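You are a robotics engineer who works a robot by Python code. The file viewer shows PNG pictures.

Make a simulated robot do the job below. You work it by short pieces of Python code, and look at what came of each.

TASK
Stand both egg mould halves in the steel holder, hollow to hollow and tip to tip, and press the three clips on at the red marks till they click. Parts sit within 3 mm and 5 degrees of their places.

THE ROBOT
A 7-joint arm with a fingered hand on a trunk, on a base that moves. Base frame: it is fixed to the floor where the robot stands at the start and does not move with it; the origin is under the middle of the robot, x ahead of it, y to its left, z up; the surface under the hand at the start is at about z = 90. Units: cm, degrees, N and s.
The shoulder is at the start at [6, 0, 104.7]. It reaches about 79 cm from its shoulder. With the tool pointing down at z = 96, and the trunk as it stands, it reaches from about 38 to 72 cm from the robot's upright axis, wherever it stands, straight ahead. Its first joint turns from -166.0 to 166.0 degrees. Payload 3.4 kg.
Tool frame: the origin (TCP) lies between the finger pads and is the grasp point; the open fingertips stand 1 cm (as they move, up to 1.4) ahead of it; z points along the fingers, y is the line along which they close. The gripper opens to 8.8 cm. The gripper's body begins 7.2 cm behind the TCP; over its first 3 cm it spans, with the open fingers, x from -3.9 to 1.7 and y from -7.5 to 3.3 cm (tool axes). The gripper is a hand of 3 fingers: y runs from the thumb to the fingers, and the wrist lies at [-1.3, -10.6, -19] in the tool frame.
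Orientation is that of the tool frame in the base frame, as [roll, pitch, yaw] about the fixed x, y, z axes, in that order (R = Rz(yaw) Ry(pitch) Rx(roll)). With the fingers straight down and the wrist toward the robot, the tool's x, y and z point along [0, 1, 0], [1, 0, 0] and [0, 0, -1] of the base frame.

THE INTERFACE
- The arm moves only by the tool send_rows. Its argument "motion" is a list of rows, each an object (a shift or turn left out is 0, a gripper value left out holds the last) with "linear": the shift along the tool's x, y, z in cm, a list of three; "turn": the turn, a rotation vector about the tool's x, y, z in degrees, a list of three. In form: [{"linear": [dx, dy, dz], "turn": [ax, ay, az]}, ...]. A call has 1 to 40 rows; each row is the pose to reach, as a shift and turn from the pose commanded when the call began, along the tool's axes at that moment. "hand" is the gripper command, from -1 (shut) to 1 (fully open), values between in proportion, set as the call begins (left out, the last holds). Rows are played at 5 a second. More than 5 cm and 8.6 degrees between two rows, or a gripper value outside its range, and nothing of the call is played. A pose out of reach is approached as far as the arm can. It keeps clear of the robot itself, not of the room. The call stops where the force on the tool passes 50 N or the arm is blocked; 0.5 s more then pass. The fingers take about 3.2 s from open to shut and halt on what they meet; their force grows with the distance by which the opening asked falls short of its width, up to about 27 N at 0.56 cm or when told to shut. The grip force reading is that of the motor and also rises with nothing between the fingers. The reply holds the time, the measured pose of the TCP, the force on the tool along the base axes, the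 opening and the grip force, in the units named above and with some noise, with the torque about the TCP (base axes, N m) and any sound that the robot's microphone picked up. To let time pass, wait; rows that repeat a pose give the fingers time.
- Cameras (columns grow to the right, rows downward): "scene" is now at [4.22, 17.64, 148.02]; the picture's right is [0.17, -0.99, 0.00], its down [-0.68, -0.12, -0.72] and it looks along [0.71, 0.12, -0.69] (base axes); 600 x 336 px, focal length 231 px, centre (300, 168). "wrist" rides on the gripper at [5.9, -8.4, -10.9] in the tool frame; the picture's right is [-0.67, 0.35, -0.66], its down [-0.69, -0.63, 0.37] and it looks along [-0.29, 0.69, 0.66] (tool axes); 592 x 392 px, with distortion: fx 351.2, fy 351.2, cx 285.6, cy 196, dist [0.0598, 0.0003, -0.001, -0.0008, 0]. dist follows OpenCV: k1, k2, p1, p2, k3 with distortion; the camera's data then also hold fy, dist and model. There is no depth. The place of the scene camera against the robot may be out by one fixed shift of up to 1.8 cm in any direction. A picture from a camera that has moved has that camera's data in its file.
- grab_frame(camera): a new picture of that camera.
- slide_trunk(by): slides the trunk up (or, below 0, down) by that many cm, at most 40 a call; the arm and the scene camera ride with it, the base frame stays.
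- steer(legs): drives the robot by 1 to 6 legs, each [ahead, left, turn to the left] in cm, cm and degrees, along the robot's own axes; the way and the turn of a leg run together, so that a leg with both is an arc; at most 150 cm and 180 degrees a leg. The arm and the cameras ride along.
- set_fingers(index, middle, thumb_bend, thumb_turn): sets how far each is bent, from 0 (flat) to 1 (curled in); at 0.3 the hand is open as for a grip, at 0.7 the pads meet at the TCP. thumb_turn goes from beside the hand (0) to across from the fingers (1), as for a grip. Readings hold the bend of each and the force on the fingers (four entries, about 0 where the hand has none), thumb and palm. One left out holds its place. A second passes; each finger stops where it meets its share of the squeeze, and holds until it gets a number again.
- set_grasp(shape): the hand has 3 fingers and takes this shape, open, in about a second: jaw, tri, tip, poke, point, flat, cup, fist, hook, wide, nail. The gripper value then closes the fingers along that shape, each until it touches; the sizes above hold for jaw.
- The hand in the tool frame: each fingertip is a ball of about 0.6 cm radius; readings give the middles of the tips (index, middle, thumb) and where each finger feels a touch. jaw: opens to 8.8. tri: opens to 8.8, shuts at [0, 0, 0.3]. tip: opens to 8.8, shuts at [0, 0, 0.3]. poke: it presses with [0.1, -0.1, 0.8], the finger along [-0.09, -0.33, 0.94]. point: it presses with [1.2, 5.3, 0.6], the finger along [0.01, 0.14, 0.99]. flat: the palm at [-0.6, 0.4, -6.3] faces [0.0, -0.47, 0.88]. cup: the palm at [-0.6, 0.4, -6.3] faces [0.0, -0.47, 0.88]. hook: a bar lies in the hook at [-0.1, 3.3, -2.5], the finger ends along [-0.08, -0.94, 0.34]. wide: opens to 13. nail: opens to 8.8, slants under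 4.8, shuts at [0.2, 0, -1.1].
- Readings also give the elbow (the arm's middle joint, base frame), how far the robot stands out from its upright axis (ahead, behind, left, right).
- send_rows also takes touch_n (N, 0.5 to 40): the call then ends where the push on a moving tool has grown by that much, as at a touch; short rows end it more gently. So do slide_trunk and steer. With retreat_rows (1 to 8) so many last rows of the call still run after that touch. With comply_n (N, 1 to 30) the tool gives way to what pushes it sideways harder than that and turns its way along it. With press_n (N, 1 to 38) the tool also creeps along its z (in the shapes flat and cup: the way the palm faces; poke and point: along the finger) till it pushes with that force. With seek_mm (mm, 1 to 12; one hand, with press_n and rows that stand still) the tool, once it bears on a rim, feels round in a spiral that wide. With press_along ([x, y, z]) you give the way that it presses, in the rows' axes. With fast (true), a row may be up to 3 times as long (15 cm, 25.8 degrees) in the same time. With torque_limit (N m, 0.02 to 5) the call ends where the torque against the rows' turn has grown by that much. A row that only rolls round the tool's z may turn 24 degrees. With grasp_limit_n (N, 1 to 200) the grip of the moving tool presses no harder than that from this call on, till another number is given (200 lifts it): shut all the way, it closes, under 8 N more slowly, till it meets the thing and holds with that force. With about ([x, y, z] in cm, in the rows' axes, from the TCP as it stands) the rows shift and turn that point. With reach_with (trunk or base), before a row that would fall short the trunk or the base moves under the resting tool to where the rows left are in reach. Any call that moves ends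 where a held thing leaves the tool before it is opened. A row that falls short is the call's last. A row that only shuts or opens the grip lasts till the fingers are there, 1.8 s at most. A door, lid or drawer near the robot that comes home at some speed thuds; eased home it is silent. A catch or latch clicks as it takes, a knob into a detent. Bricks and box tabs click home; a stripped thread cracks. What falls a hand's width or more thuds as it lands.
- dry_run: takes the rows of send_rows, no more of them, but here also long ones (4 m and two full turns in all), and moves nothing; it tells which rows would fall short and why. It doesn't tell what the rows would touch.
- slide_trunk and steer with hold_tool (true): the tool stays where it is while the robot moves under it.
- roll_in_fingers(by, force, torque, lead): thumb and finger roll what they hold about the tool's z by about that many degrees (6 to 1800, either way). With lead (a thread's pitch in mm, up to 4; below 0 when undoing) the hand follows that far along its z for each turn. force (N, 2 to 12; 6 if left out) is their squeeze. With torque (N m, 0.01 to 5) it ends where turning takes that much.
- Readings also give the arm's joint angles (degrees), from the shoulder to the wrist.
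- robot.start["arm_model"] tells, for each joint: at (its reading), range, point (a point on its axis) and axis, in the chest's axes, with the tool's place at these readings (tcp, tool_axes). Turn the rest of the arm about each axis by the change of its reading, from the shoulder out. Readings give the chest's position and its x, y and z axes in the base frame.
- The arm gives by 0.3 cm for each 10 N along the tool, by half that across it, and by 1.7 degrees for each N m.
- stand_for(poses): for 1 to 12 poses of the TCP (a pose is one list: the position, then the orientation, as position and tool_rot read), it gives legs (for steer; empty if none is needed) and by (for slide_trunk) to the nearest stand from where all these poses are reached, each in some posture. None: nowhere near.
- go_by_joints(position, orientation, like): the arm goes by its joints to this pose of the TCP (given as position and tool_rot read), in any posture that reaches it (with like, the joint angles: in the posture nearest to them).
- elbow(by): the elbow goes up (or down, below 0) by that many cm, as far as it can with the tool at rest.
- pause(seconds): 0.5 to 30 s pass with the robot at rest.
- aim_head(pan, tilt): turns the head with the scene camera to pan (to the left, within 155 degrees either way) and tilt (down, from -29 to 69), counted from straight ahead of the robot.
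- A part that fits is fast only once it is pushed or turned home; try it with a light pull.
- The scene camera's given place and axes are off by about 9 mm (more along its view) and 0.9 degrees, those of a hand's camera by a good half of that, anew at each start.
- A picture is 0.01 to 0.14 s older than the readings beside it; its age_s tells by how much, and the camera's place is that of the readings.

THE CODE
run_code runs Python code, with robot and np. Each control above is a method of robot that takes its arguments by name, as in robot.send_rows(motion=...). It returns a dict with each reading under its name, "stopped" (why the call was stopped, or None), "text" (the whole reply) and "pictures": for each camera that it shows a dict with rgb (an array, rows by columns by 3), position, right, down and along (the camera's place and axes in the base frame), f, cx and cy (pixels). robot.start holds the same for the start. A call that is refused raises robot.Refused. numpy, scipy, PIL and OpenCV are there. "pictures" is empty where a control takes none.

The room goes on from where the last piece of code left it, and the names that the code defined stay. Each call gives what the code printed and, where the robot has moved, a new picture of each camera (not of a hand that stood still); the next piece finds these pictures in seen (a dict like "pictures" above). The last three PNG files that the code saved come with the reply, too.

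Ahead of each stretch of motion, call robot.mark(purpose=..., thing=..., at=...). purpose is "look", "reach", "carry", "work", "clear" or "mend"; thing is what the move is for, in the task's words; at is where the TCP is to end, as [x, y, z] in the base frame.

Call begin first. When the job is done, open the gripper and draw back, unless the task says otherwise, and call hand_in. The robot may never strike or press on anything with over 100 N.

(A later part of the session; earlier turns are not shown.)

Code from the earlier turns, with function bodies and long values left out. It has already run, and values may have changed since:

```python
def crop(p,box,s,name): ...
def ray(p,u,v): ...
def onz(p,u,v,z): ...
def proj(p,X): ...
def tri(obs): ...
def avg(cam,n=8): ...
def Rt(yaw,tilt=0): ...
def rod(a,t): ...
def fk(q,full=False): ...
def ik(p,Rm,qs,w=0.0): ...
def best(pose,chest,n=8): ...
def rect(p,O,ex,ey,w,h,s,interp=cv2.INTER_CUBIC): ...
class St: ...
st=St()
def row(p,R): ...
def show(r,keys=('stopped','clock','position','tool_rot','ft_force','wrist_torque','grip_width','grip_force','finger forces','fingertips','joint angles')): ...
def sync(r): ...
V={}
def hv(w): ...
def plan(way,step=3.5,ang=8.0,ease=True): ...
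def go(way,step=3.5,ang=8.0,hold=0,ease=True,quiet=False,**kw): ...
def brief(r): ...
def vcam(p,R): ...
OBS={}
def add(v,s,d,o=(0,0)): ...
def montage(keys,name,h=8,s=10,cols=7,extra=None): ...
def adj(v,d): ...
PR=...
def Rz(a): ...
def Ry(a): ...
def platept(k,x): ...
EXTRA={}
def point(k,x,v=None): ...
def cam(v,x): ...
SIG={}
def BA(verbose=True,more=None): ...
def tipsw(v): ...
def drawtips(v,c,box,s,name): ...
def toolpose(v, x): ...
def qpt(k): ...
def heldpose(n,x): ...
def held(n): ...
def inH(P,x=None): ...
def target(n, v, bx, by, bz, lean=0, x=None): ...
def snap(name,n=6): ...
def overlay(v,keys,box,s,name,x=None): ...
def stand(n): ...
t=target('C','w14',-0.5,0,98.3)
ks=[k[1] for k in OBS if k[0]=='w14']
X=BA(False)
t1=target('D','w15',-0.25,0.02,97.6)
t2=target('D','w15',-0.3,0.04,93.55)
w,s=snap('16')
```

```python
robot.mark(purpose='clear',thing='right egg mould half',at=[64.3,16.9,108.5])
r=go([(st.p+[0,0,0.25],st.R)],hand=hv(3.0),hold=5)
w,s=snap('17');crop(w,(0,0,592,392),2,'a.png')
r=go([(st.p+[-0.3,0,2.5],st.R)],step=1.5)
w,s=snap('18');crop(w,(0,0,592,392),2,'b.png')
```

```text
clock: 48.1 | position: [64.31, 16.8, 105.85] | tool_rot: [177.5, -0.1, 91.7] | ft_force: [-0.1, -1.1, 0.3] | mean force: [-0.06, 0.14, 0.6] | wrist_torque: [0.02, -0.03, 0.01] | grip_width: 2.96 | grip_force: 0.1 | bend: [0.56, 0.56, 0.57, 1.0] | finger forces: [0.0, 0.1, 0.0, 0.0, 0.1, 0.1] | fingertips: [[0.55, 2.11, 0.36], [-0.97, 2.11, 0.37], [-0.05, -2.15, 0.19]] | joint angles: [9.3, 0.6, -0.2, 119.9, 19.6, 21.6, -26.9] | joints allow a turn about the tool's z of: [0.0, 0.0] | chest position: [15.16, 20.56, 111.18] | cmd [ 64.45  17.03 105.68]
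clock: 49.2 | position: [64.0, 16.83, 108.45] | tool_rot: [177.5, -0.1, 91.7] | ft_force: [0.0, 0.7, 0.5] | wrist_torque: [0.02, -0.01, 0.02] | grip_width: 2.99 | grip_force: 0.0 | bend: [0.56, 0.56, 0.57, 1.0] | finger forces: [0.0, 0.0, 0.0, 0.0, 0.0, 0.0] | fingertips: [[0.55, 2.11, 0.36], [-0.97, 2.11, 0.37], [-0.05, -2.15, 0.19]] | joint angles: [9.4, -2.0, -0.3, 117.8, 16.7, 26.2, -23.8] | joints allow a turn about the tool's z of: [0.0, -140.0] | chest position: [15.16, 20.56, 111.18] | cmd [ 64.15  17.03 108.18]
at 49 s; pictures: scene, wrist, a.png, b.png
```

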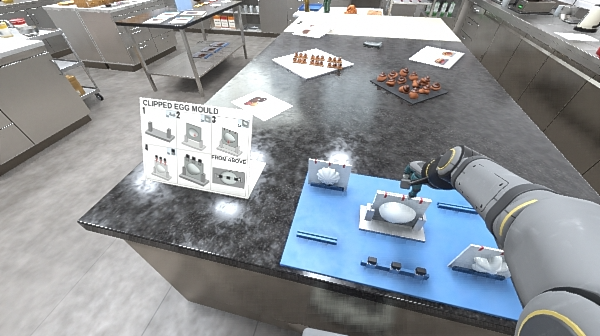

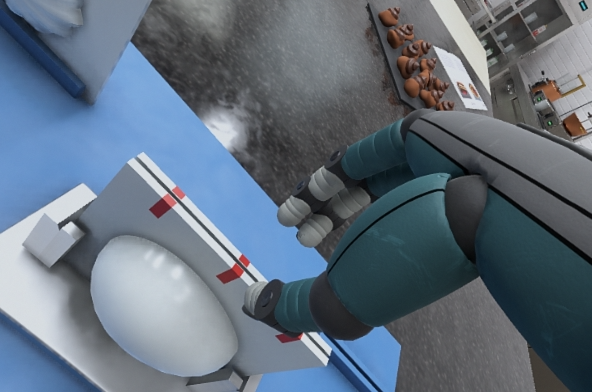

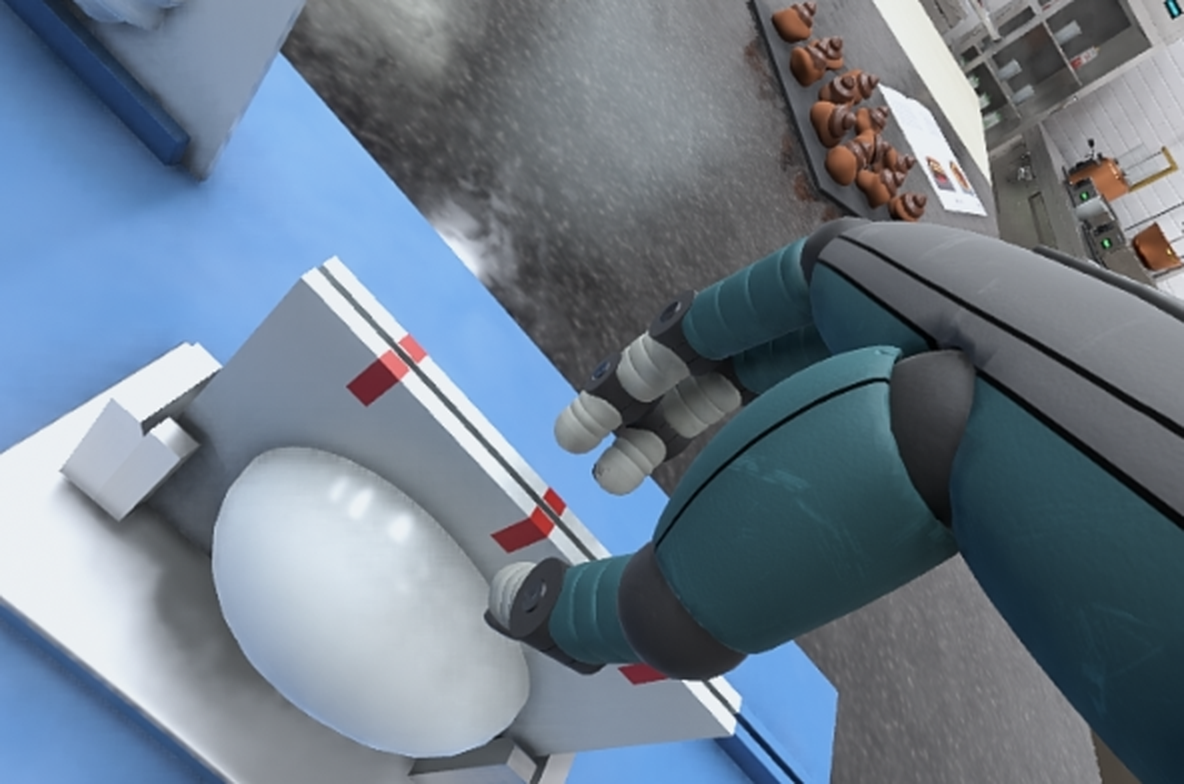

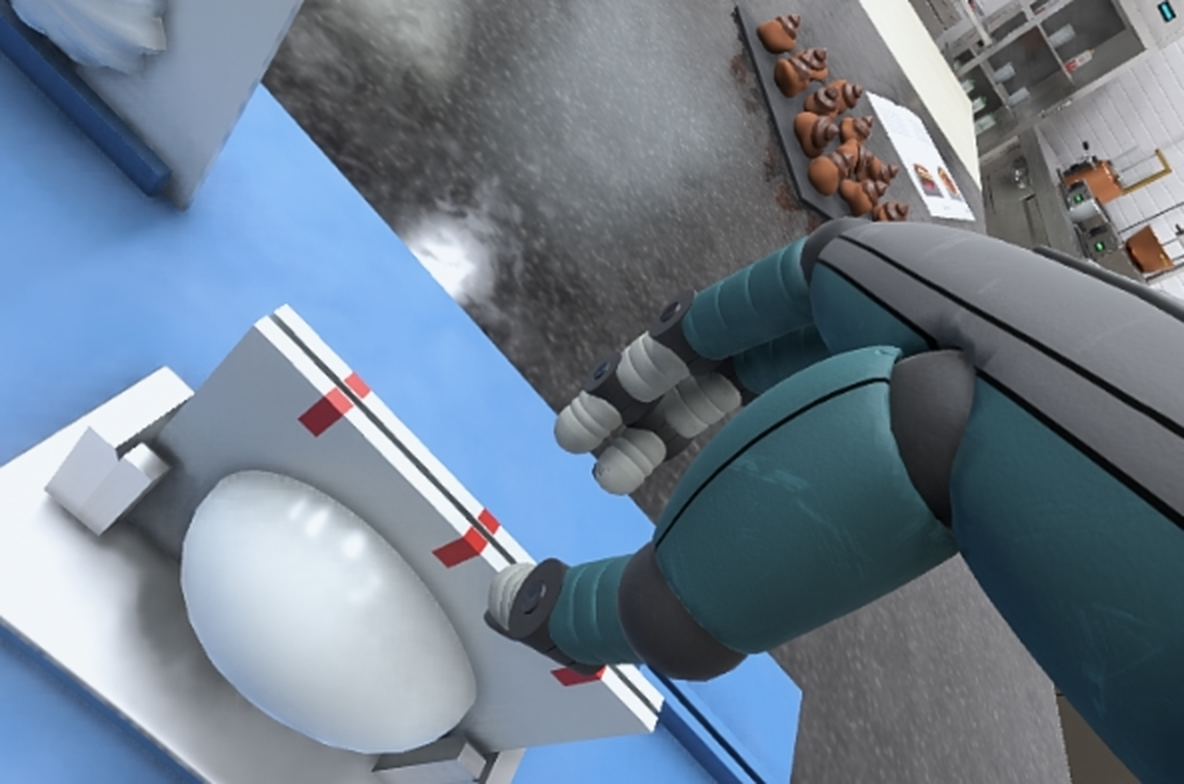

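```python
add('w17',2,{'GTLf':(302,277),'GTLb':(316,267),'ETLf':(322,263),'ETLb':(335,255),'Gm1':(393,364),'Em1':(413,348),'Gm2':(541,520),'Em2':(554,502),'GTRf':(732,737),'ETRb':(742,698),'pLfo':(111,397),'pLfi':(140,422),'pLfob':(60,470),'pLfib':(118,522),'qLf2':(198,447),'qRf2':(517,747)})
add('w18',2,{'GTLf':(255,324),'GTLb':(268,315),'ETLf':(274,311),'ETLb':(286,304),'Gm1':(339,400),'Em1':(357,385),'Gm2':(475,539),'Em2':(489,522),'GTRf':(653,731),'ETRb':(664,698),'pLfo':(90,424),'pLfi':(115,448),'pLfob':(44,489),'pLfib':(99,536),'qLf2':(169,468),'qRf2':(468,743),'hBL':(166,365)})
PR.update(Gx=(64.3,1),Gy=(16.8,1),Ga=(-3.4,2),Gl=(0,1),Gz=(0,.3),Ex=(64.9,1),Ey=(16.8,1),Ea=(-3.4,2),El=(0,1));stand('G');stand('E')
X=BA(False)
for k in('GTLf','GTRf','ETLb','ETRb','Gm1','Em1','Gm2','Em2','Gm3','Em3'): print(k,inH(point(k,X)),point(k,X))
crop(V['w7'],(0,0,80,120),9,'a.png')
crop(V['s18'],(352,245,438,288),13,'b.png')
crop(V['s1'],(352,235,448,288),12,'c.png')
for ch in ([15,20.4,95],[15,20.4,91],[15,20.4,88]):
    for p in([49.8,23.5,95,180,0,86.5],[49.2,11.5,95,180,0,86.5],[64.6,17,110,180,0,86.5]):
        print(ch[2],p[:3],ik(np.array(p[:3])-ch,Rt(86.5).as_matrix(),np.array([9,-10,0,110,10,50,-20.]),w=0.003))
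off=np.array([0,0,20])
print(robot.dry_run(motion=[row(np.array(p)+off,Rt(86.5)) for p in([64,17,108.5],[52,17.5,106],[49.5,17.5,95],[49.5,23.5,95],[49.2,11.5,95],[64.6,17,111])])['text'])
```

```text
GTLf [ -0.42   7.01 104.75] [ 64.63  23.85 104.75]
GTRf [ -0.47  -7.02 104.75] [ 63.73   9.84 104.75]
ETLb [  0.53   7.   104.81] [ 65.58  23.78 104.81]
ETRb [  0.53  -7.03 104.81] [ 64.73   9.77 104.81]
Gm1 [ -0.23   4.61 104.75] [ 64.67  21.44 104.75]
Em1 [  0.33   4.6  104.81] [ 65.24  21.39 104.81]
Gm2 [ -0.25  -0.01 104.75] [ 64.38  16.83 104.75]
Em2 [  0.33  -0.02 104.81] [ 64.96  16.79 104.81]
Gm3 [ -0.26  -4.62 104.75] [ 64.08  12.23 104.75]
Em3 [  0.34  -4.63 104.81] [ 64.68  12.18 104.81]
95 [49.8, 23.5, 95] (array([ 13.14, -38.14,  14.67, 140.16,   9.26,  40.19,  -0.08]), np.float64(0.001791003053575052))
95 [49.2, 11.5, 95] (array([ 14.07, -32.91, -10.55, 137.51,  10.62,  40.55, -27.2 ]), np.float64(0.001398968491294263))
95 [64.6, 17, 110] (array([ 8.26, -1.21,  1.36, 82.95,  2.33, 61.3 , -3.84]), np.float64(0.0017370178595668701))
91 [49.8, 23.5, 95] (array([ 13.19, -38.67,  13.41, 133.19,   8.27,  47.73,   0.12]), np.float64(0.001537155744222944))
91 [49.2, 11.5, 95] (array([ 14.76, -33.73,  -9.26, 130.73,   9.55,  48.02, -24.79]), np.float64(0.001133648140901672))
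91 [64.6, 17, 110] (array([ 7.46,  1.9 ,  0.61, 71.72,  2.11, 69.41, -3.44]), np.float64(0.002717369226940678))
88 [49.8, 23.5, 95] (array([ 13.28, -38.21,  12.68, 127.47,   7.59,  53.03,   0.31]), np.float64(0.0013506474789705197))
88 [49.2, 11.5, 95] (array([ 14.94, -33.5 ,  -8.65, 125.12,   9.  ,  53.31, -23.31]), np.float64(0.0009320580306743968))
88 [64.6, 17, 110] (array([ 6.63,  5.51, -0.27, 61.33,  2.1 , 76.18, -3.22]), np.float64(0.004042158207118213))
every row is in reach
fingertips at the last pose, as now bent (base frame): [[66.6, 17.2, 130.9], [66.5, 15.7, 130.9], [62.3, 17.0, 131.0]]
at 49 s; pictures: scene, wrist, a.png, b.png, c.png
```

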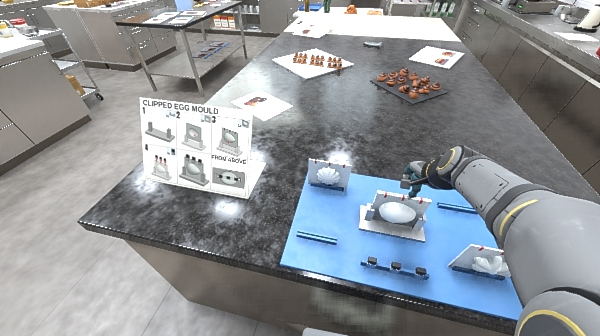

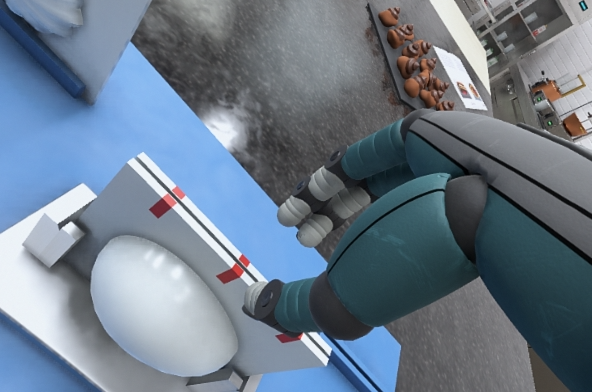

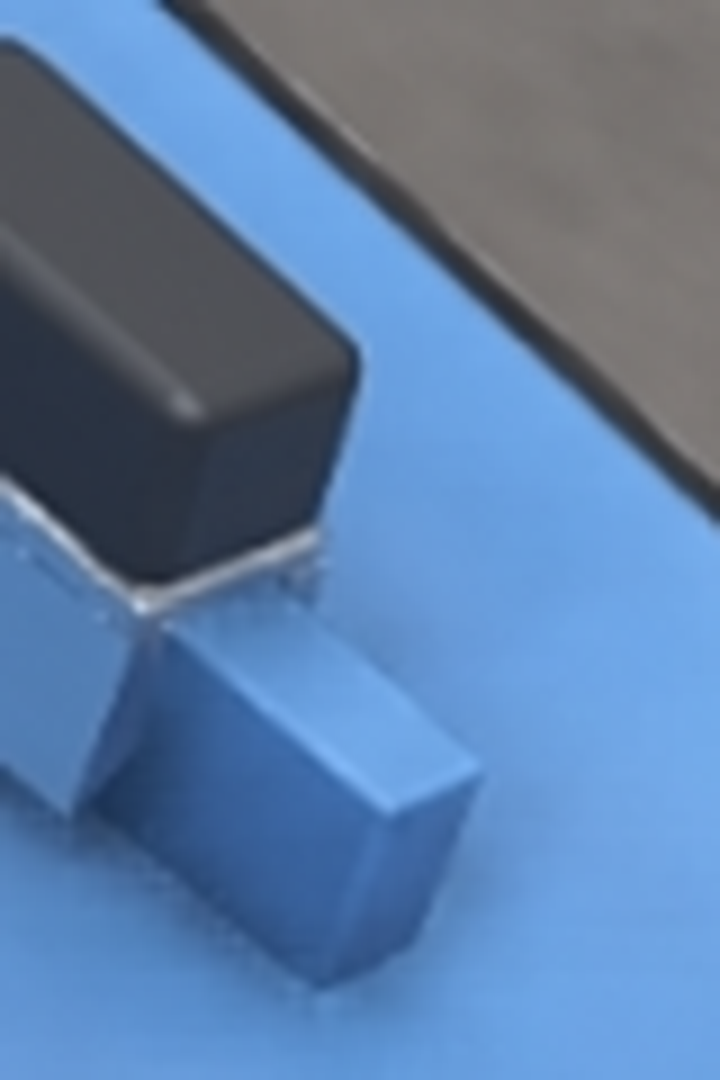

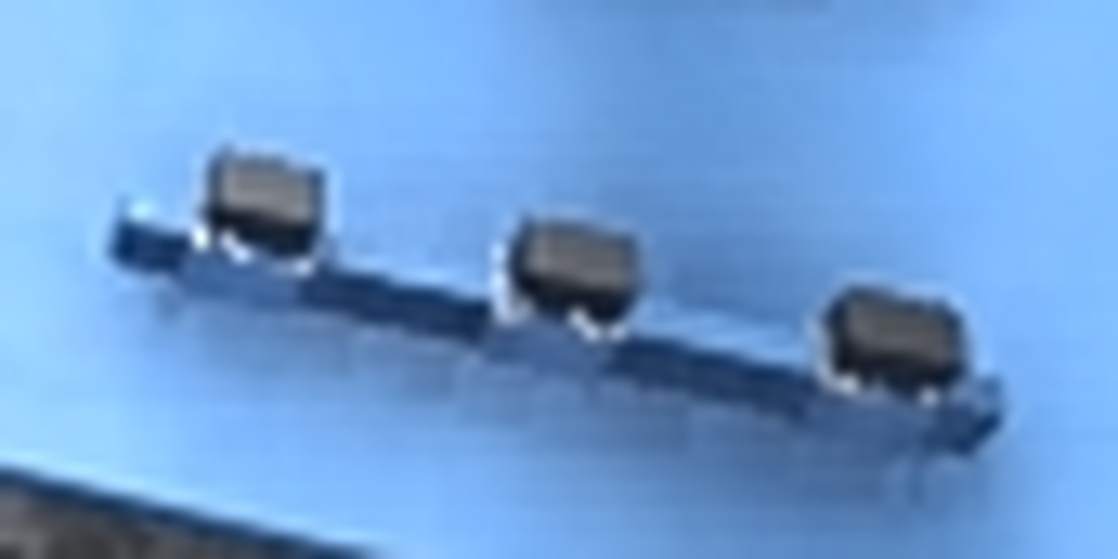

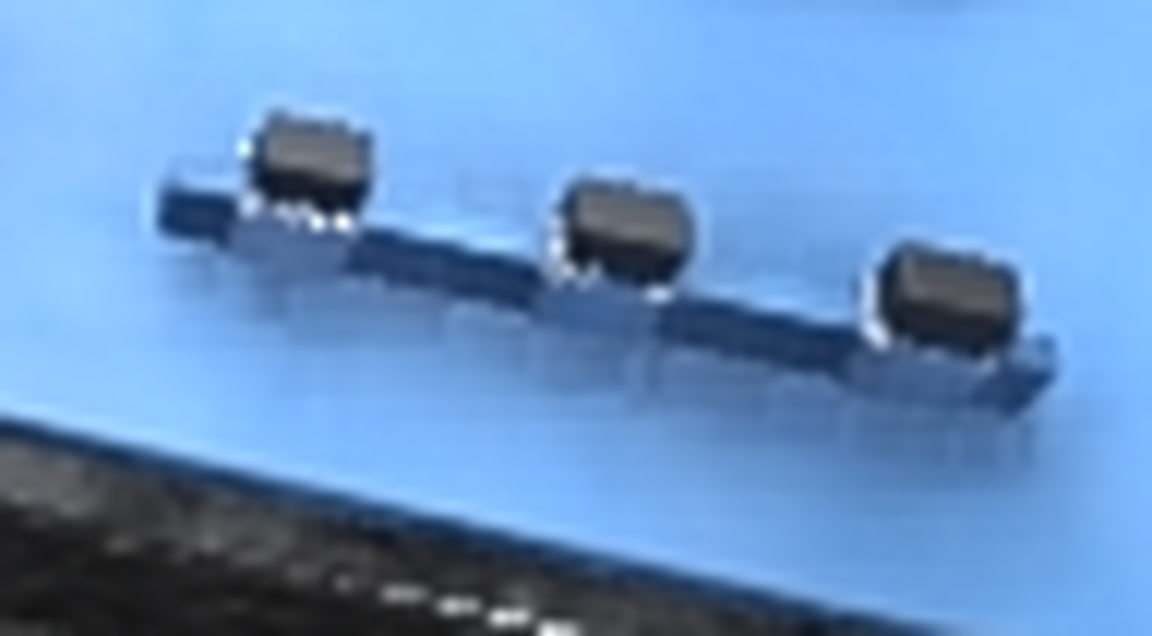

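```python
robot.mark(purpose='reach',thing='middle clip',at=[49.6,17.7,94.0])
r=robot.slide_trunk(by=-20,hold_tool=True);brief(r);sync(r)
w,s=snap('19')
r=go([([53,17.5,106.5],Rt(87.5)),([49.7,17.7,98.5],Rt(86.5))],step=3,hand=hv(3.2))
w,s=snap('20');crop(w,(0,0,592,392),2,'a.png')
```

```text
clock: 52.7 | position: [64.1, 16.76, 108.44] | tool_rot: [177.5, -0.1, 91.8] | ft_force: [0.4, 0.7, 0.5] | wrist_torque: [-0.03, 0.01, -0.04] | grip_width: 2.99 | grip_force: 0.1 | bend: [0.56, 0.56, 0.57, 1.0] | finger forces: [0.0, 0.0, 0.0, 0.0, 0.0, 0.0] | fingertips: [[0.55, 2.11, 0.36], [-0.97, 2.11, 0.37], [-0.05, -2.15, 0.19]] | joint angles: [6.8, -2.7, -2.8, 81.3, 8.0, 62.6, -12.3] | chest position: [15.08, 20.44, 91.23] | cmd [ 64.15  17.03 108.18]
clock: 56.4 | position: [49.56, 17.77, 98.34] | tool_rot: [179.7, 0.0, 86.6] | ft_force: [0.4, -0.8, 0.2] | wrist_torque: [0.04, -0.03, 0.0] | grip_width: 3.21 | grip_force: 0.1 | bend: [0.55, 0.55, 0.55, 1.0] | finger forces: [0.0, 0.1, 0.1, 0.0, 0.0, 0.1] | fingertips: [[0.55, 2.18, 0.32], [-0.99, 2.15, 0.35], [0.06, -2.29, 0.23]] | joint angles: [-44.8, -47.6, -29.5, 127.2, -38.2, 62.6, 28.4] | joints allow a turn about the tool's z of: [0.0, -140.0] | chest position: [15.01, 20.42, 91.19] | cmd [49.7 17.7 98.5]
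at 56 s; pictures: scene, wrist, a.png
```

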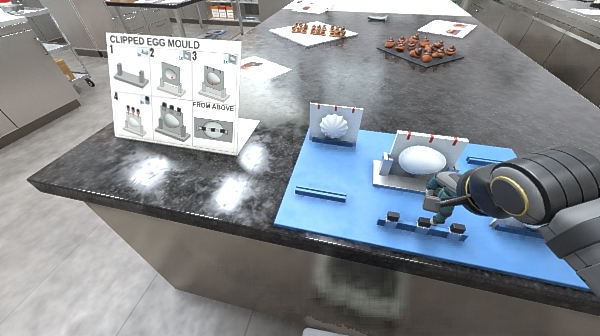

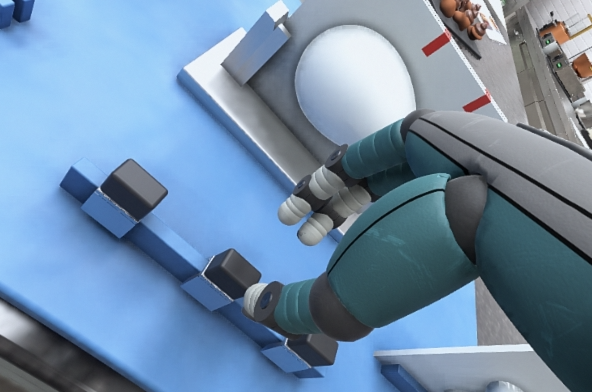

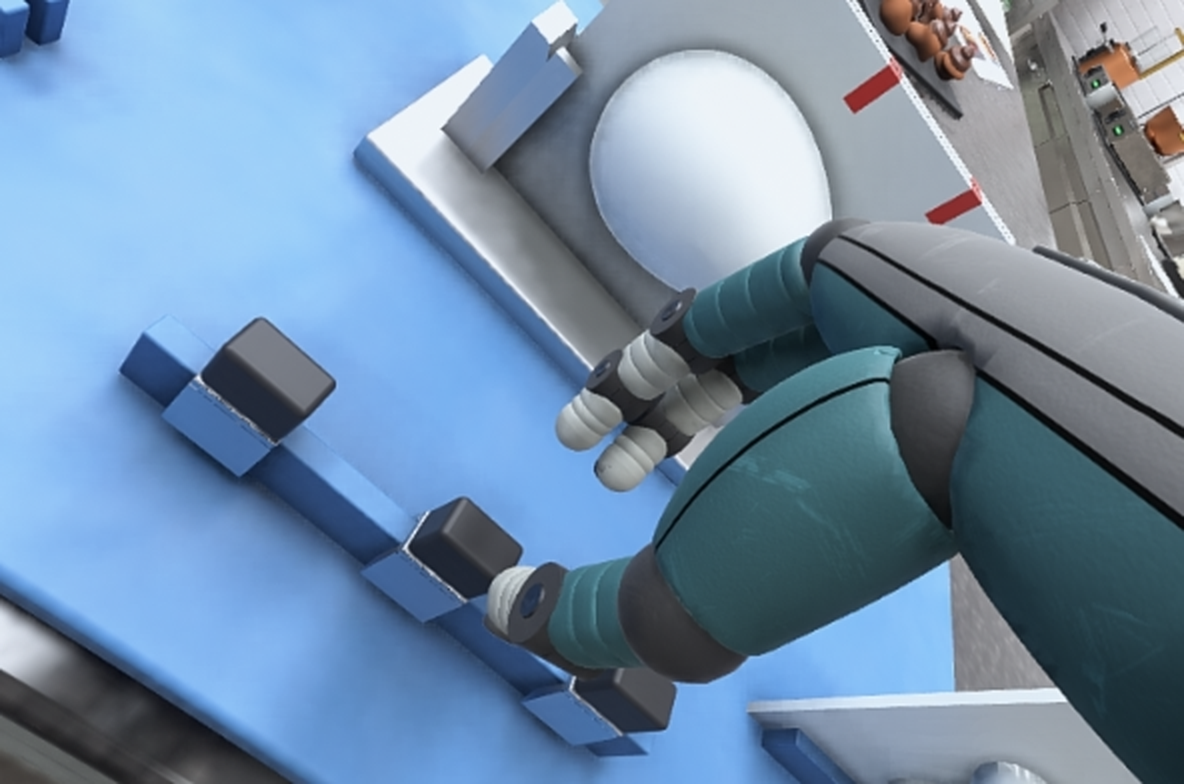

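```python
crop(V['w20'],(50,145,180,250),9,'a.png')
crop(V['w20'],(170,235,280,325),10,'b.png')
crop(V['w20'],(250,320,350,390),11,'c.png')
```

```text
at 56 s; pictures: a.png, b.png, c.png
```

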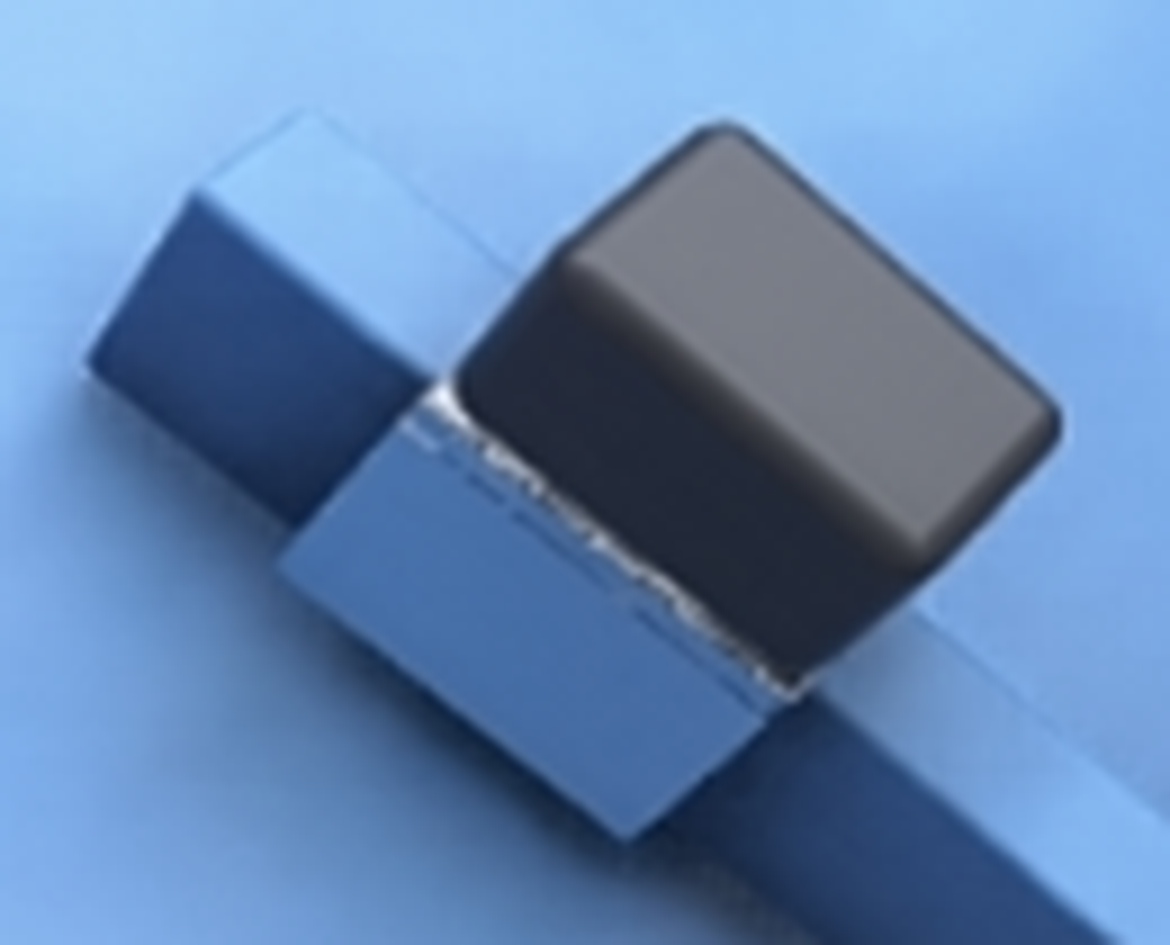

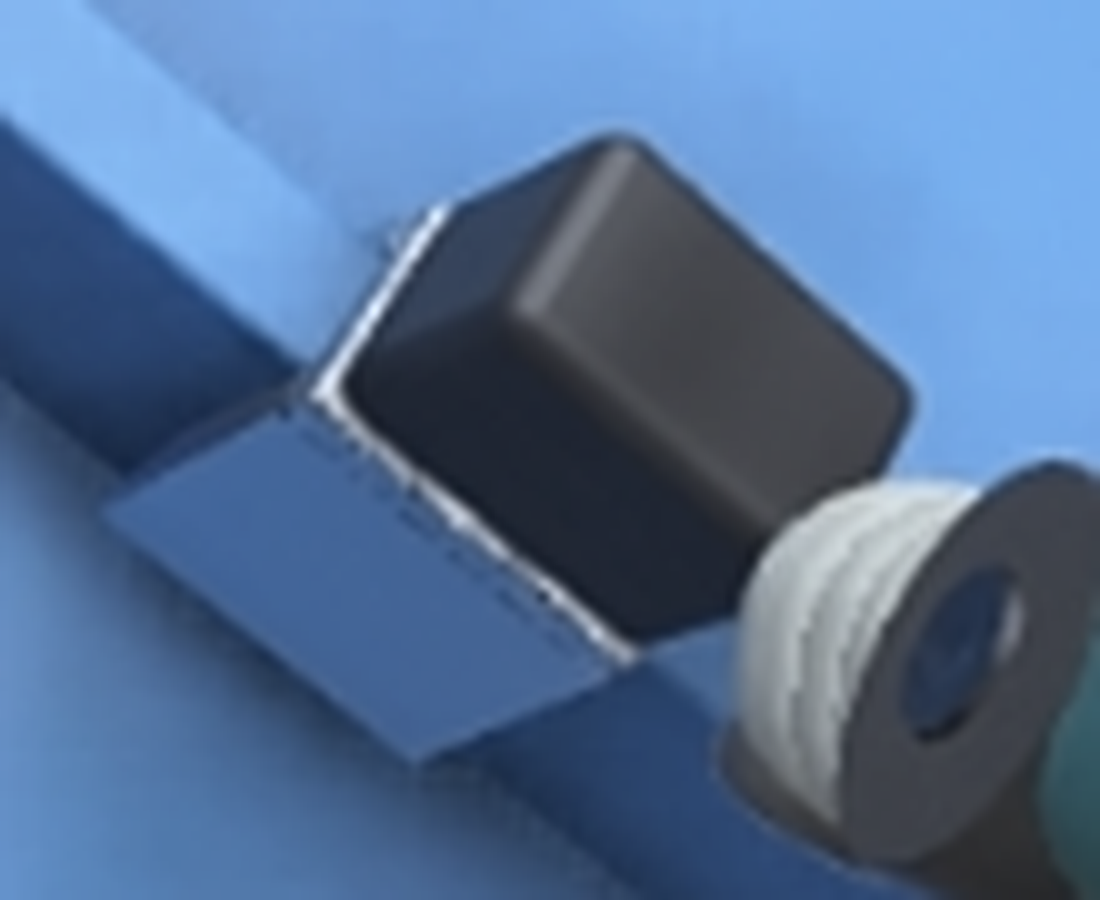

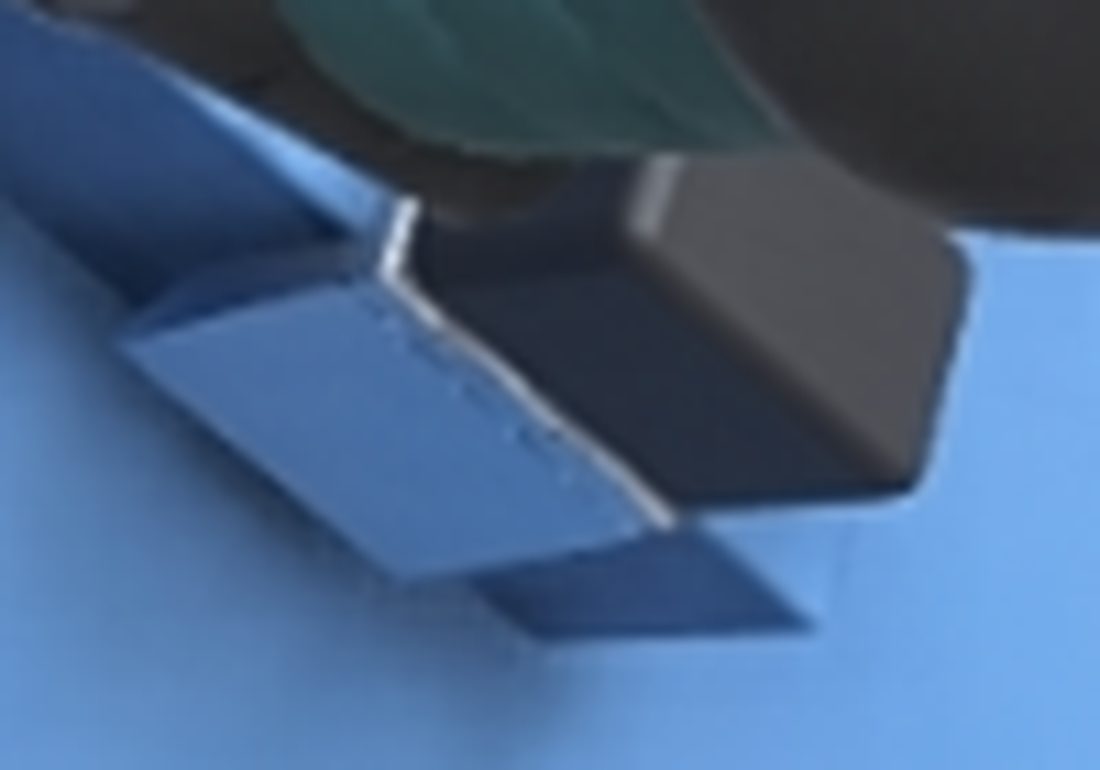

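```python
add('w20',9,{'1lLf':(272,568),'1lRf':(625,848),'1bLf':(436,390),'1bRf':(793,703),'1tLf':(555,250),'1tLb':(725,105),'1tRb':(1075,420),'1tRf':(925,580),'KtLf':(197,187),'KtLb':(305,105),'KbLf':(82,365)},(50,145))
add('w20',10,{'2lLf':(102,515),'2lRf':(413,768),'2bLf':(316,393),'2bRf':(630,665),'2bLb':(443,203),'2tLf':(508,308),'2tLb':(622,118),'2tRb':(925,392)},(170,235))
add('w20',11,{'3lLf':(118,347),'3lRf':(402,585),'3bLf':(383,272),'3bRf':(670,528),'3tLf':(630,235),'3tRf':(915,497),'3tRb':(978,250),'KtRf':(822,630),'KbRf':(537,643)},(250,320))
add('w7',9,{'KtLb':(390,812),'KtLf':(485,770),'KbLb':(318,993),'KbLf':(415,945),'1lLb':(68,822),'1bLb':(143,605),'1bLf':(322,535),'1tLb':(200,420),'1tLf':(367,352)})
add('w20',2,{'hFL':(365,136),'hBL':(484,54),'pLfob':(442,129),'pLfib':(484,172),'qLf3':(575,77),'pLfo':(530,19)})
PR.update(Kx=(49.6,2),Ky=(17.7,2),Ka=(-3.5,3),kl=(8.5,1),kt=(.4,.2),kz=(92.5,1),cw=(1.1,.5),ct=(.6,.3),cl=(1.4,1),cb=(.2,.3),ch=(1.6,1))
def clippt(k,x): return np.array([{'f':-1,'b':1,'0':0}[k[2]]*x['ct'],{'L':1,'R':-1,'0':0}[k[1]]*x['cw'],{'l':-x['cl'],'b':x['cb'],'t':x['ch'],'0':0}[k[0]]])
CK=[a+b+c for a in'lbt0' for b in'LR0' for c in'fb0']
for n,y in(('1',6),('2',0),('3',-6)):
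    PR[n+'y']=(y,1);PR[n+'x']=(0,.03)
    for k in CK: EXTRA[n+k]=(lambda n,k:lambda x,v:np.array([x['Kx'],x['Ky'],x['kz']])+Rz(x['Ka'])@(clippt(k,x)+[x[n+'x'],x[n+'y'],0]))(n,k)
for k in CK:
    if k[0] in'tb' and '0' not in k: EXTRA['K'+k]=(lambda k:lambda x,v:np.array([x['Kx'],x['Ky'],x['kz'] if k[0]=='t' else x['zm']])+Rz(x['Ka'])@np.array([{'f':-1,'b':1}[k[2]]*x['kt'],{'L':1,'R':-1}[k[1]]*x['kl'],0]))(k)
for k in OBS:
    if k[1][0] in'123': SIG[k]=1.0 if k[1][1]=='t' else .7
X=BA()
for n in'123': print(point(n+'t00',X))
print(toolpose('w20',X)[0],st.p)
```

```text
zm=91.09±0.11, W=13.98±0.04, H=12.54±0.04, T=0.39±0.01, ms=4.60±0.01, Lx=55.38±0.05, Ly=38.97±0.05, La=-3.51±0.19, Ll=-1.79±0.15, Rx=73.66±0.08, Ry=-5.28±0.07, Ra=-3.65±0.18, Rl=-2.01±0.20, Hx=64.60±0.04, Hy=16.82±0.04, Ha=-3.53±0.13, ha=9.43±0.03, hb=4.39±0.02, hz=92.32±0.10, po=8.22±0.02, pw=1.29±0.01, pz=97.72±0.10, pi=7.38±0.02, pii=6.12±0.02, sx=75.73±0.06, sy=30.65±0.05, mx=46.56±0.10, my=47.88±0.11, wt0=-0.20±0.05, wr0=-0.12±0.11, st0=0.56±0.67, sr0=0.16±0.48, wt1=0.29±0.05, wr1=-0.14±0.09, st1=-0.18±0.61, sr1=-0.02±0.49, wt2=0.04±0.07, wr2=0.27±0.10, st2=1.30±0.37, sr2=0.24±0.25, sw=0.44±0.01, sc=0.73±0.01, cz=97.24±0.10, se=7.10±0.02, Ap0=0.03±0.04, Aq0=3.28±0.13, Ap1=0.19±0.04, Aq1=0.49±0.09, Ap2=-1.09±0.08, Aq2=2.39±0.16, Bp0=0.03±0.04, Bq0=1.56±0.15, Bp1=0.15±0.05, Bq1=0.19±0.12, Bp2=-1.09±0.09, Bq2=0.24±0.18, Fx=64.95±0.05, Fy=16.79±0.04, Fa=-3.65±0.20, Fl=-0.41±3.39, Cp0=0.01±0.04, Cq0=2.19±0.15, Cp1=-0.03±0.04, Cq1=-0.19±0.11, Cp2=-0.57±0.09, Cq2=5.36±0.18, Dp0=0.01±0.04, Dq0=2.62±0.15, Dp1=-0.03±0.04, Dq1=-0.02±0.12, Dp2=-0.58±0.09, Dq2=5.15±0.18, Gx=64.34±0.05, Gy=16.83±0.04, Ga=-3.74±0.18, Gl=-0.06±0.98, Gz=-0.07±0.03, Ex=64.92±0.05, Ey=16.78±0.04, Ea=-3.54±0.18, El=0.11±0.98, Kx=49.62±0.06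, Ky=17.76±0.06, Ka=-3.69±0.18, kl=8.50±0.04, kt=0.35±0.01, kz=93.26±0.10, cw=1.08±0.01, ct=0.62±0.01, cl=1.95±0.05, cb=0.32±0.03, ch=1.99±0.04, 1y=6.00±0.03, 1x=-0.01±0.02, 2y=-0.04±0.03, 2x=0.00±0.02, 3y=-6.07±0.04, 3x=0.01±0.02
s0 [ 0.01 -0.01 -0.01  0.02 -0.01 -0.01]; w0 [ 0.07 -0.02 -0.02 -0.03 -0.05 -0.06]; w10 [-0.01 -0.11  0.03  0.01  0.01  0.06]; w11 [-0.1   0.02 -0.01 -0.05  0.01  0.01]; w12 [ 0.02  0.05  0.    0.04 -0.02 -0.04]; w14 [ 0.09  0.08 -0.04  0.05 -0.02 -0.02]; w15 [-0.04 -0.05  0.09 -0.08 -0.01 -0.04]; w17 [ 0.03  0.01  0.01  0.   -0.02  0.07]; w18 [-0.03 -0.04 -0.06  0.02  0.05 -0.  ]; w2 [-0.    0.06  0.01 -0.   -0.    0.08]; w20 [-0.05 -0.11 -0.06  0.09 -0.04 -0.01]; w3 [ 0.01  0.06  0.07  0.04 -0.07  0.  ]; w4 [ 0.    0.    0.04 -0.07 -0.01 -0.05]; w5 [-0.   -0.07 -0.   -0.01  0.03  0.08]; w7 [ 0.06  0.08 -0.06  0.09 -0.06 -0.02]; w8 [-0.01  0.03 -0.05  0.05  0.1  -0.11]; w9 [ 0.02 -0.03  0.01 -0.03 -0.02 -0.04]; rms 0.7472820427034924 [(('w3', 'LTRb'), [-2.0, -0.7]), (('w7', 'Bm3'), [-0.1, 2.4]), (('w7', 'BBRf'), [2.1, 0.1]), (('w20', '1lLf'), [2.7, -0.3]), (('w20', '1lRf'), [0.7, -2.6]), (('w20', '2lLf'), [-0.2, -2.3]), (('w20', '2lRf'), [-1.5, -3.7]), (('w20', '3lLf'), [-1.9, -3.4]), (('w20', '3lRf'), [-2.5, -4.3]), (('w7', '1lLb'), [2.1, 0.1]), (('w20', 'hFL'), [3.4, -1.7]), (('w20', 'pLfib'), [-2.7, 1.7])]
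[50.   23.75 95.25]
[49.62 17.72 95.25]
[49.24 11.71 95.25]
[49.56 17.78 98.44] [49.7 17.7 98.5]
at 56 s; pictures: none, as the robot has not moved
```

```python
PR['cf']=(.75,.3)
def clippt(k,x): return np.array([{'f':-1,'b':1,'0':0}[k[2]]*x['cf' if k[0]=='l' else 'ct'],{'L':1,'R':-1,'0':0}[k[1]]*x['cw'],{'l':-x['cl'],'b':x['cb'],'t':x['ch'],'0':0}[k[0]]])
X=BA()
for n in'123': print(point(n+'t00',X))
def clipgoal(n): return point(n+'t00',X)+Rz(X['Ka'])@[0,0.22,-0.5]
p,R=toolpose('w20',X);goal=clipgoal('2');print(p,goal)
r=go([(st.p+goal-p,Rt(90+X['Ka']))],step=1.3)
w,s=snap('21')
r=robot.send_rows(motion=[{}]*2,hand=-1,grasp_limit_n=25);st.r=r;brief(r)
w,s=snap('22');crop(w,(150,150,400,360),4,'a.png')
```

```text
zm=91.06±0.10, W=13.99±0.04, H=12.56±0.04, T=0.39±0.01, ms=4.60±0.01, Lx=55.37±0.05, Ly=38.98±0.05, La=-3.49±0.19, Ll=-1.84±0.15, Rx=73.66±0.08, Ry=-5.29±0.07, Ra=-3.63±0.18, Rl=-1.95±0.20, Hx=64.60±0.04, Hy=16.81±0.04, Ha=-3.51±0.13, ha=9.43±0.03, hb=4.39±0.02, hz=92.29±0.10, po=8.22±0.02, pw=1.29±0.01, pz=97.71±0.10, pi=7.38±0.02, pii=6.12±0.02, sx=75.73±0.06, sy=30.65±0.05, mx=46.55±0.10, my=47.88±0.11, wt0=-0.19±0.05, wr0=-0.17±0.11, st0=0.56±0.67, sr0=0.13±0.48, wt1=0.27±0.05, wr1=-0.19±0.09, st1=-0.19±0.61, sr1=-0.03±0.49, wt2=0.05±0.07, wr2=0.22±0.10, st2=1.27±0.37, sr2=0.23±0.25, sw=0.44±0.01, sc=0.73±0.01, cz=97.23±0.10, se=7.11±0.02, Ap0=0.03±0.04, Aq0=3.35±0.13, Ap1=0.20±0.04, Aq1=0.47±0.09, Ap2=-1.08±0.08, Aq2=2.37±0.16, Bp0=0.03±0.04, Bq0=1.63±0.15, Bp1=0.16±0.05, Bq1=0.18±0.11, Bp2=-1.08±0.08, Bq2=0.23±0.18, Fx=64.96±0.05, Fy=16.78±0.04, Fa=-3.63±0.20, Fl=-0.35±3.39, Cp0=0.01±0.04, Cq0=2.27±0.15, Cp1=-0.02±0.04, Cq1=-0.21±0.11, Cp2=-0.56±0.08, Cq2=5.35±0.18, Dp0=0.00±0.04, Dq0=2.70±0.15, Dp1=-0.02±0.04, Dq1=-0.04±0.12, Dp2=-0.57±0.08, Dq2=5.14±0.18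, Gx=64.35±0.05, Gy=16.82±0.04, Ga=-3.71±0.18, Gl=-0.05±0.98, Gz=-0.06±0.03, Ex=64.93±0.05, Ey=16.78±0.04, Ea=-3.52±0.18, El=0.11±0.98, Kx=49.63±0.06, Ky=17.72±0.06, Ka=-3.64±0.18, kl=8.52±0.04, kt=0.36±0.01, kz=93.23±0.10, cw=1.09±0.01, ct=0.60±0.01, cl=1.64±0.06, cb=0.33±0.03, ch=2.01±0.04, 1y=6.03±0.03, 1x=-0.00±0.01, 2y=-0.01±0.03, 2x=0.01±0.02, 3y=-6.02±0.04, 3x=0.00±0.02, cf=0.84±0.03
s0 [ 0.01 -0.01 -0.01  0.02 -0.01 -0.01]; w0 [ 0.07 -0.03 -0.01 -0.04 -0.07 -0.05]; w10 [-0.02 -0.11  0.02  0.    0.01  0.06]; w11 [-0.1   0.02 -0.01 -0.05  0.01  0.01]; w12 [ 0.02  0.04 -0.01  0.04 -0.02 -0.04]; w14 [ 0.09  0.08 -0.04  0.05 -0.03 -0.02]; w15 [-0.04 -0.05  0.09 -0.07 -0.01 -0.04]; w17 [ 0.02  0.01  0.    0.   -0.02  0.07]; w18 [-0.03 -0.04 -0.06  0.02  0.05 -0.  ]; w2 [ 0.01  0.06  0.02  0.   -0.02  0.08]; w20 [-0.04 -0.1  -0.04  0.03  0.02 -0.01]; w3 [ 0.01  0.06  0.07  0.06 -0.07  0.  ]; w4 [-0.01  0.    0.03 -0.06 -0.   -0.05]; w5 [-0.01 -0.06 -0.01 -0.01  0.04  0.08]; w7 [ 0.07  0.08 -0.05  0.06 -0.08 -0.02]; w8 [-0.01  0.03 -0.05  0.05  0.09 -0.11]; w9 [ 0.02 -0.03  0.01 -0.03 -0.02 -0.04]; rms 0.62939906755425 [(('w3', 'LTRb'), [-2.0, -0.6]), (('w7', 'Bm3'), [-0.1, 2.4]), (('w7', 'BBRf'), [2.0, 0.1]), (('w20', 'hFL'), [3.2, -1.7]), (('w20', 'pLfob'), [-2.1, -0.3]), (('w20', 'pLfib'), [-2.9, 1.8])]
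[50.01 23.74 95.25]
[49.64 17.72 95.25]
[49.25 11.72 95.25]
[49.57 17.77 98.45] [49.65 17.93 94.75]
clock: 57.8 | position: [49.72, 17.94, 94.62] | tool_rot: [179.9, 0.0, 86.0] | ft_force: [0.8, -0.1, -0.8] | wrist_torque: [-0.01, -0.04, 0.02] | grip_width: 3.21 | grip_force: 0.1 | bend: [0.55, 0.55, 0.55, 1.0] | finger forces: [0.0, 0.1, 0.0, 0.1, 0.0, 0.0] | fingertips: [[0.55, 2.18, 0.32], [-0.99, 2.15, 0.35], [0.06, -2.29, 0.23]] | joint angles: [-44.8, -48.8, -32.0, 134.4, -42.2, 57.1, 32.2] | joints allow a turn about the tool's z of: [0.0, -160.0] | chest position: [15.01, 20.42, 91.2] | cmd [49.79 17.86 94.79]
clock: 59.6 | position: [49.69, 17.95, 94.6] | tool_rot: [179.8, 0.0, 86.0] | ft_force: [1.1, 0.4, 0.3] | mean force: [0.36, 0.19, 0.16] | wrist_torque: [0.04, 0.03, 0.03] | grip_width: 0.61 | grip_force: 24.7 | bend: [0.68, 0.68, 0.65, 1.0] | finger forces: [15.5, 8.4, 0.1, 0.0, 22.8, 0.0] | fingertips: [[0.56, 0.83, 0.35], [-0.94, 0.89, 0.3], [0.08, -1.07, 0.2]] | touch: [[0.47, 0.61, 0.3], [-0.97, 0.66, 0.33], [-0.04, -0.64, 0.23]] | joint angles: [-44.7, -48.9, -31.8, 134.6, -42.2, 57.1, 32.3] | joints allow a turn about the tool's z of: [0.0, -160.0] | chest position: [15.03, 20.42, 91.2] | cmd [49.79 17.86 94.79]
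at 60 s; pictures: scene, wrist, a.png
```

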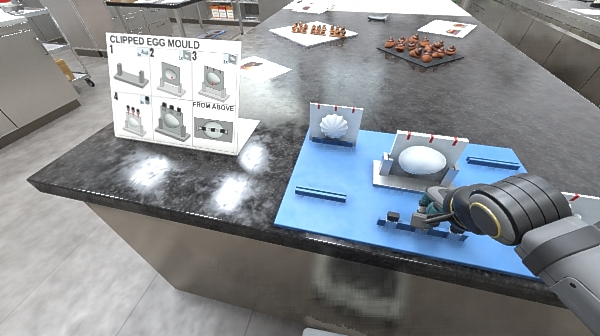

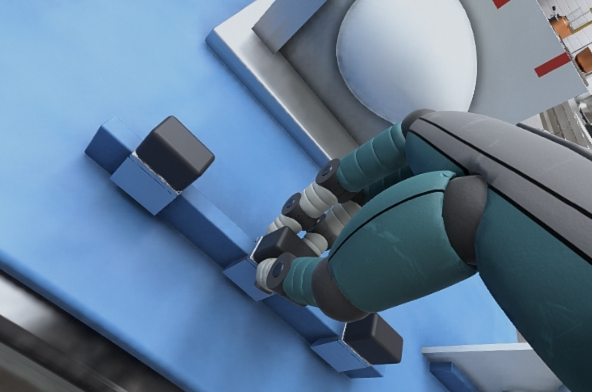

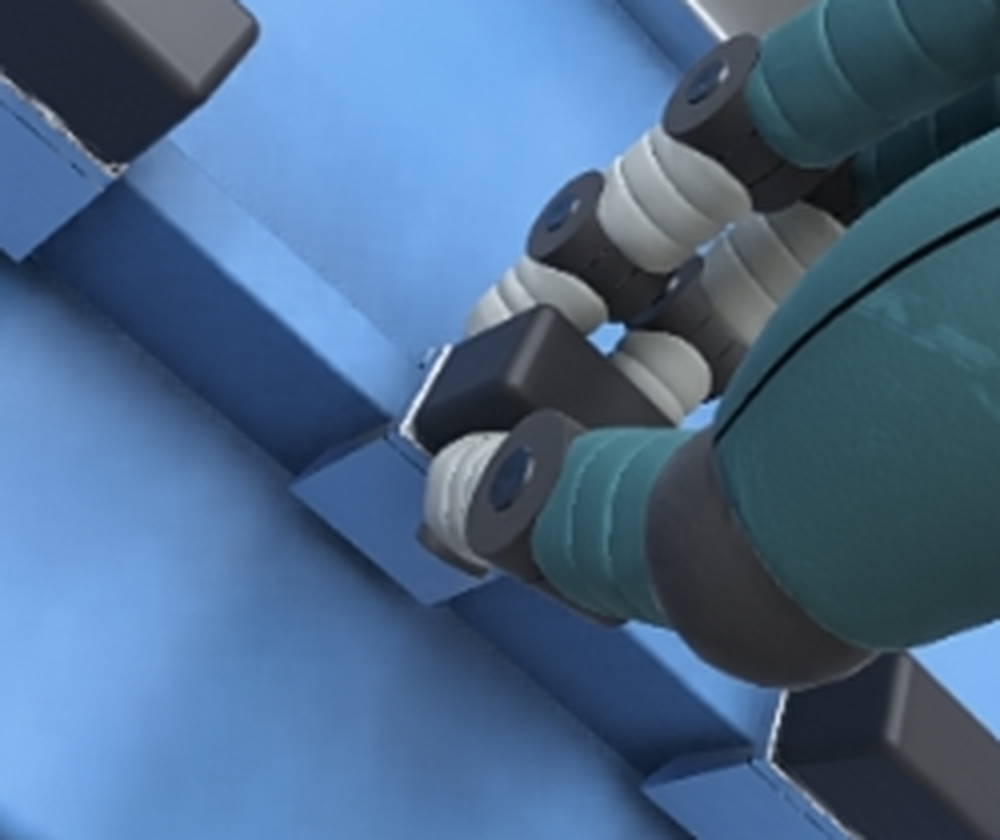

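```python
def markpt(i): return (point('Gm%d'%i,X)+point('Em%d'%i,X))/2
m=markpt(2);print(m)
robot.mark(purpose='carry',thing='middle clip',at=[64.7,17.0,106.3])
r=go([(st.p+[0,0,2.6],st.R)],step=1.0)
if not r['stopped'] and r['finger forces'][4]>10 and r['grip_width']>0.3:
    r=go([([53,17.7,106],st.R),([60.5,17.2,110],st.R),(m+[0.1,0.2,4.0],Rt(86.5))],step=2.8,hold=3)
w,s=snap('23');crop(w,(0,0,592,392),2,'a.png');crop(w,(190,200,330,330),8,'b.png')
```

```text
[ 64.64  16.8  104.81]
clock: 60.8 | position: [49.64, 17.96, 97.13] | tool_rot: [179.9, 0.1, 86.0] | ft_force: [0.2, -0.4, -0.8] | wrist_torque: [0.01, -0.02, -0.01] | grip_width: 0.6 | grip_force: 24.6 | bend: [0.68, 0.68, 0.65, 1.0] | finger forces: [15.5, 8.2, 0.0, 0.1, 23.8, 0.0] | fingertips: [[0.56, 0.83, 0.35], [-0.94, 0.89, 0.3], [0.08, -1.07, 0.2]] | touch: [[0.47, 0.47, 0.34], [-0.99, 0.47, 0.25], [-0.02, -0.79, 0.21]] | joint angles: [-45.3, -48.3, -30.2, 129.7, -40.1, 61.2, 30.5] | joints allow a turn about the tool's z of: [140.0, -140.0] | chest position: [15.01, 20.42, 91.2] | cmd [49.79 17.86 97.39]
clock: 63.2 | position: [64.74, 17.15, 109.02] | tool_rot: [180.0, 0.0, 86.3] | ft_force: [-1.0, 0.4, -0.5] | mean force: [0.48, 0.11, -0.55] | wrist_torque: [-0.01, 0.01, 0.0] | grip_width: 0.62 | grip_force: 25.6 | bend: [0.68, 0.68, 0.65, 1.0] | finger forces: [15.6, 8.9, 0.0, 0.1, 24.6, 0.1] | fingertips: [[0.56, 0.83, 0.35], [-0.94, 0.89, 0.3], [0.08, -1.07, 0.2]] | touch: [[0.56, 0.49, 0.3], [-1.0, 0.51, 0.34], [0.03, -0.87, 0.21]] | joint angles: [-92.8, -6.9, -92.0, 75.7, -8.8, 66.9, 3.0] | joints allow a turn about the tool's z of: [70.0, -70.0] | chest position: [15.05, 20.43, 91.23] | cmd [ 64.74  17.   108.81]
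at 63 s; pictures: scene, wrist, a.png, b.png
```

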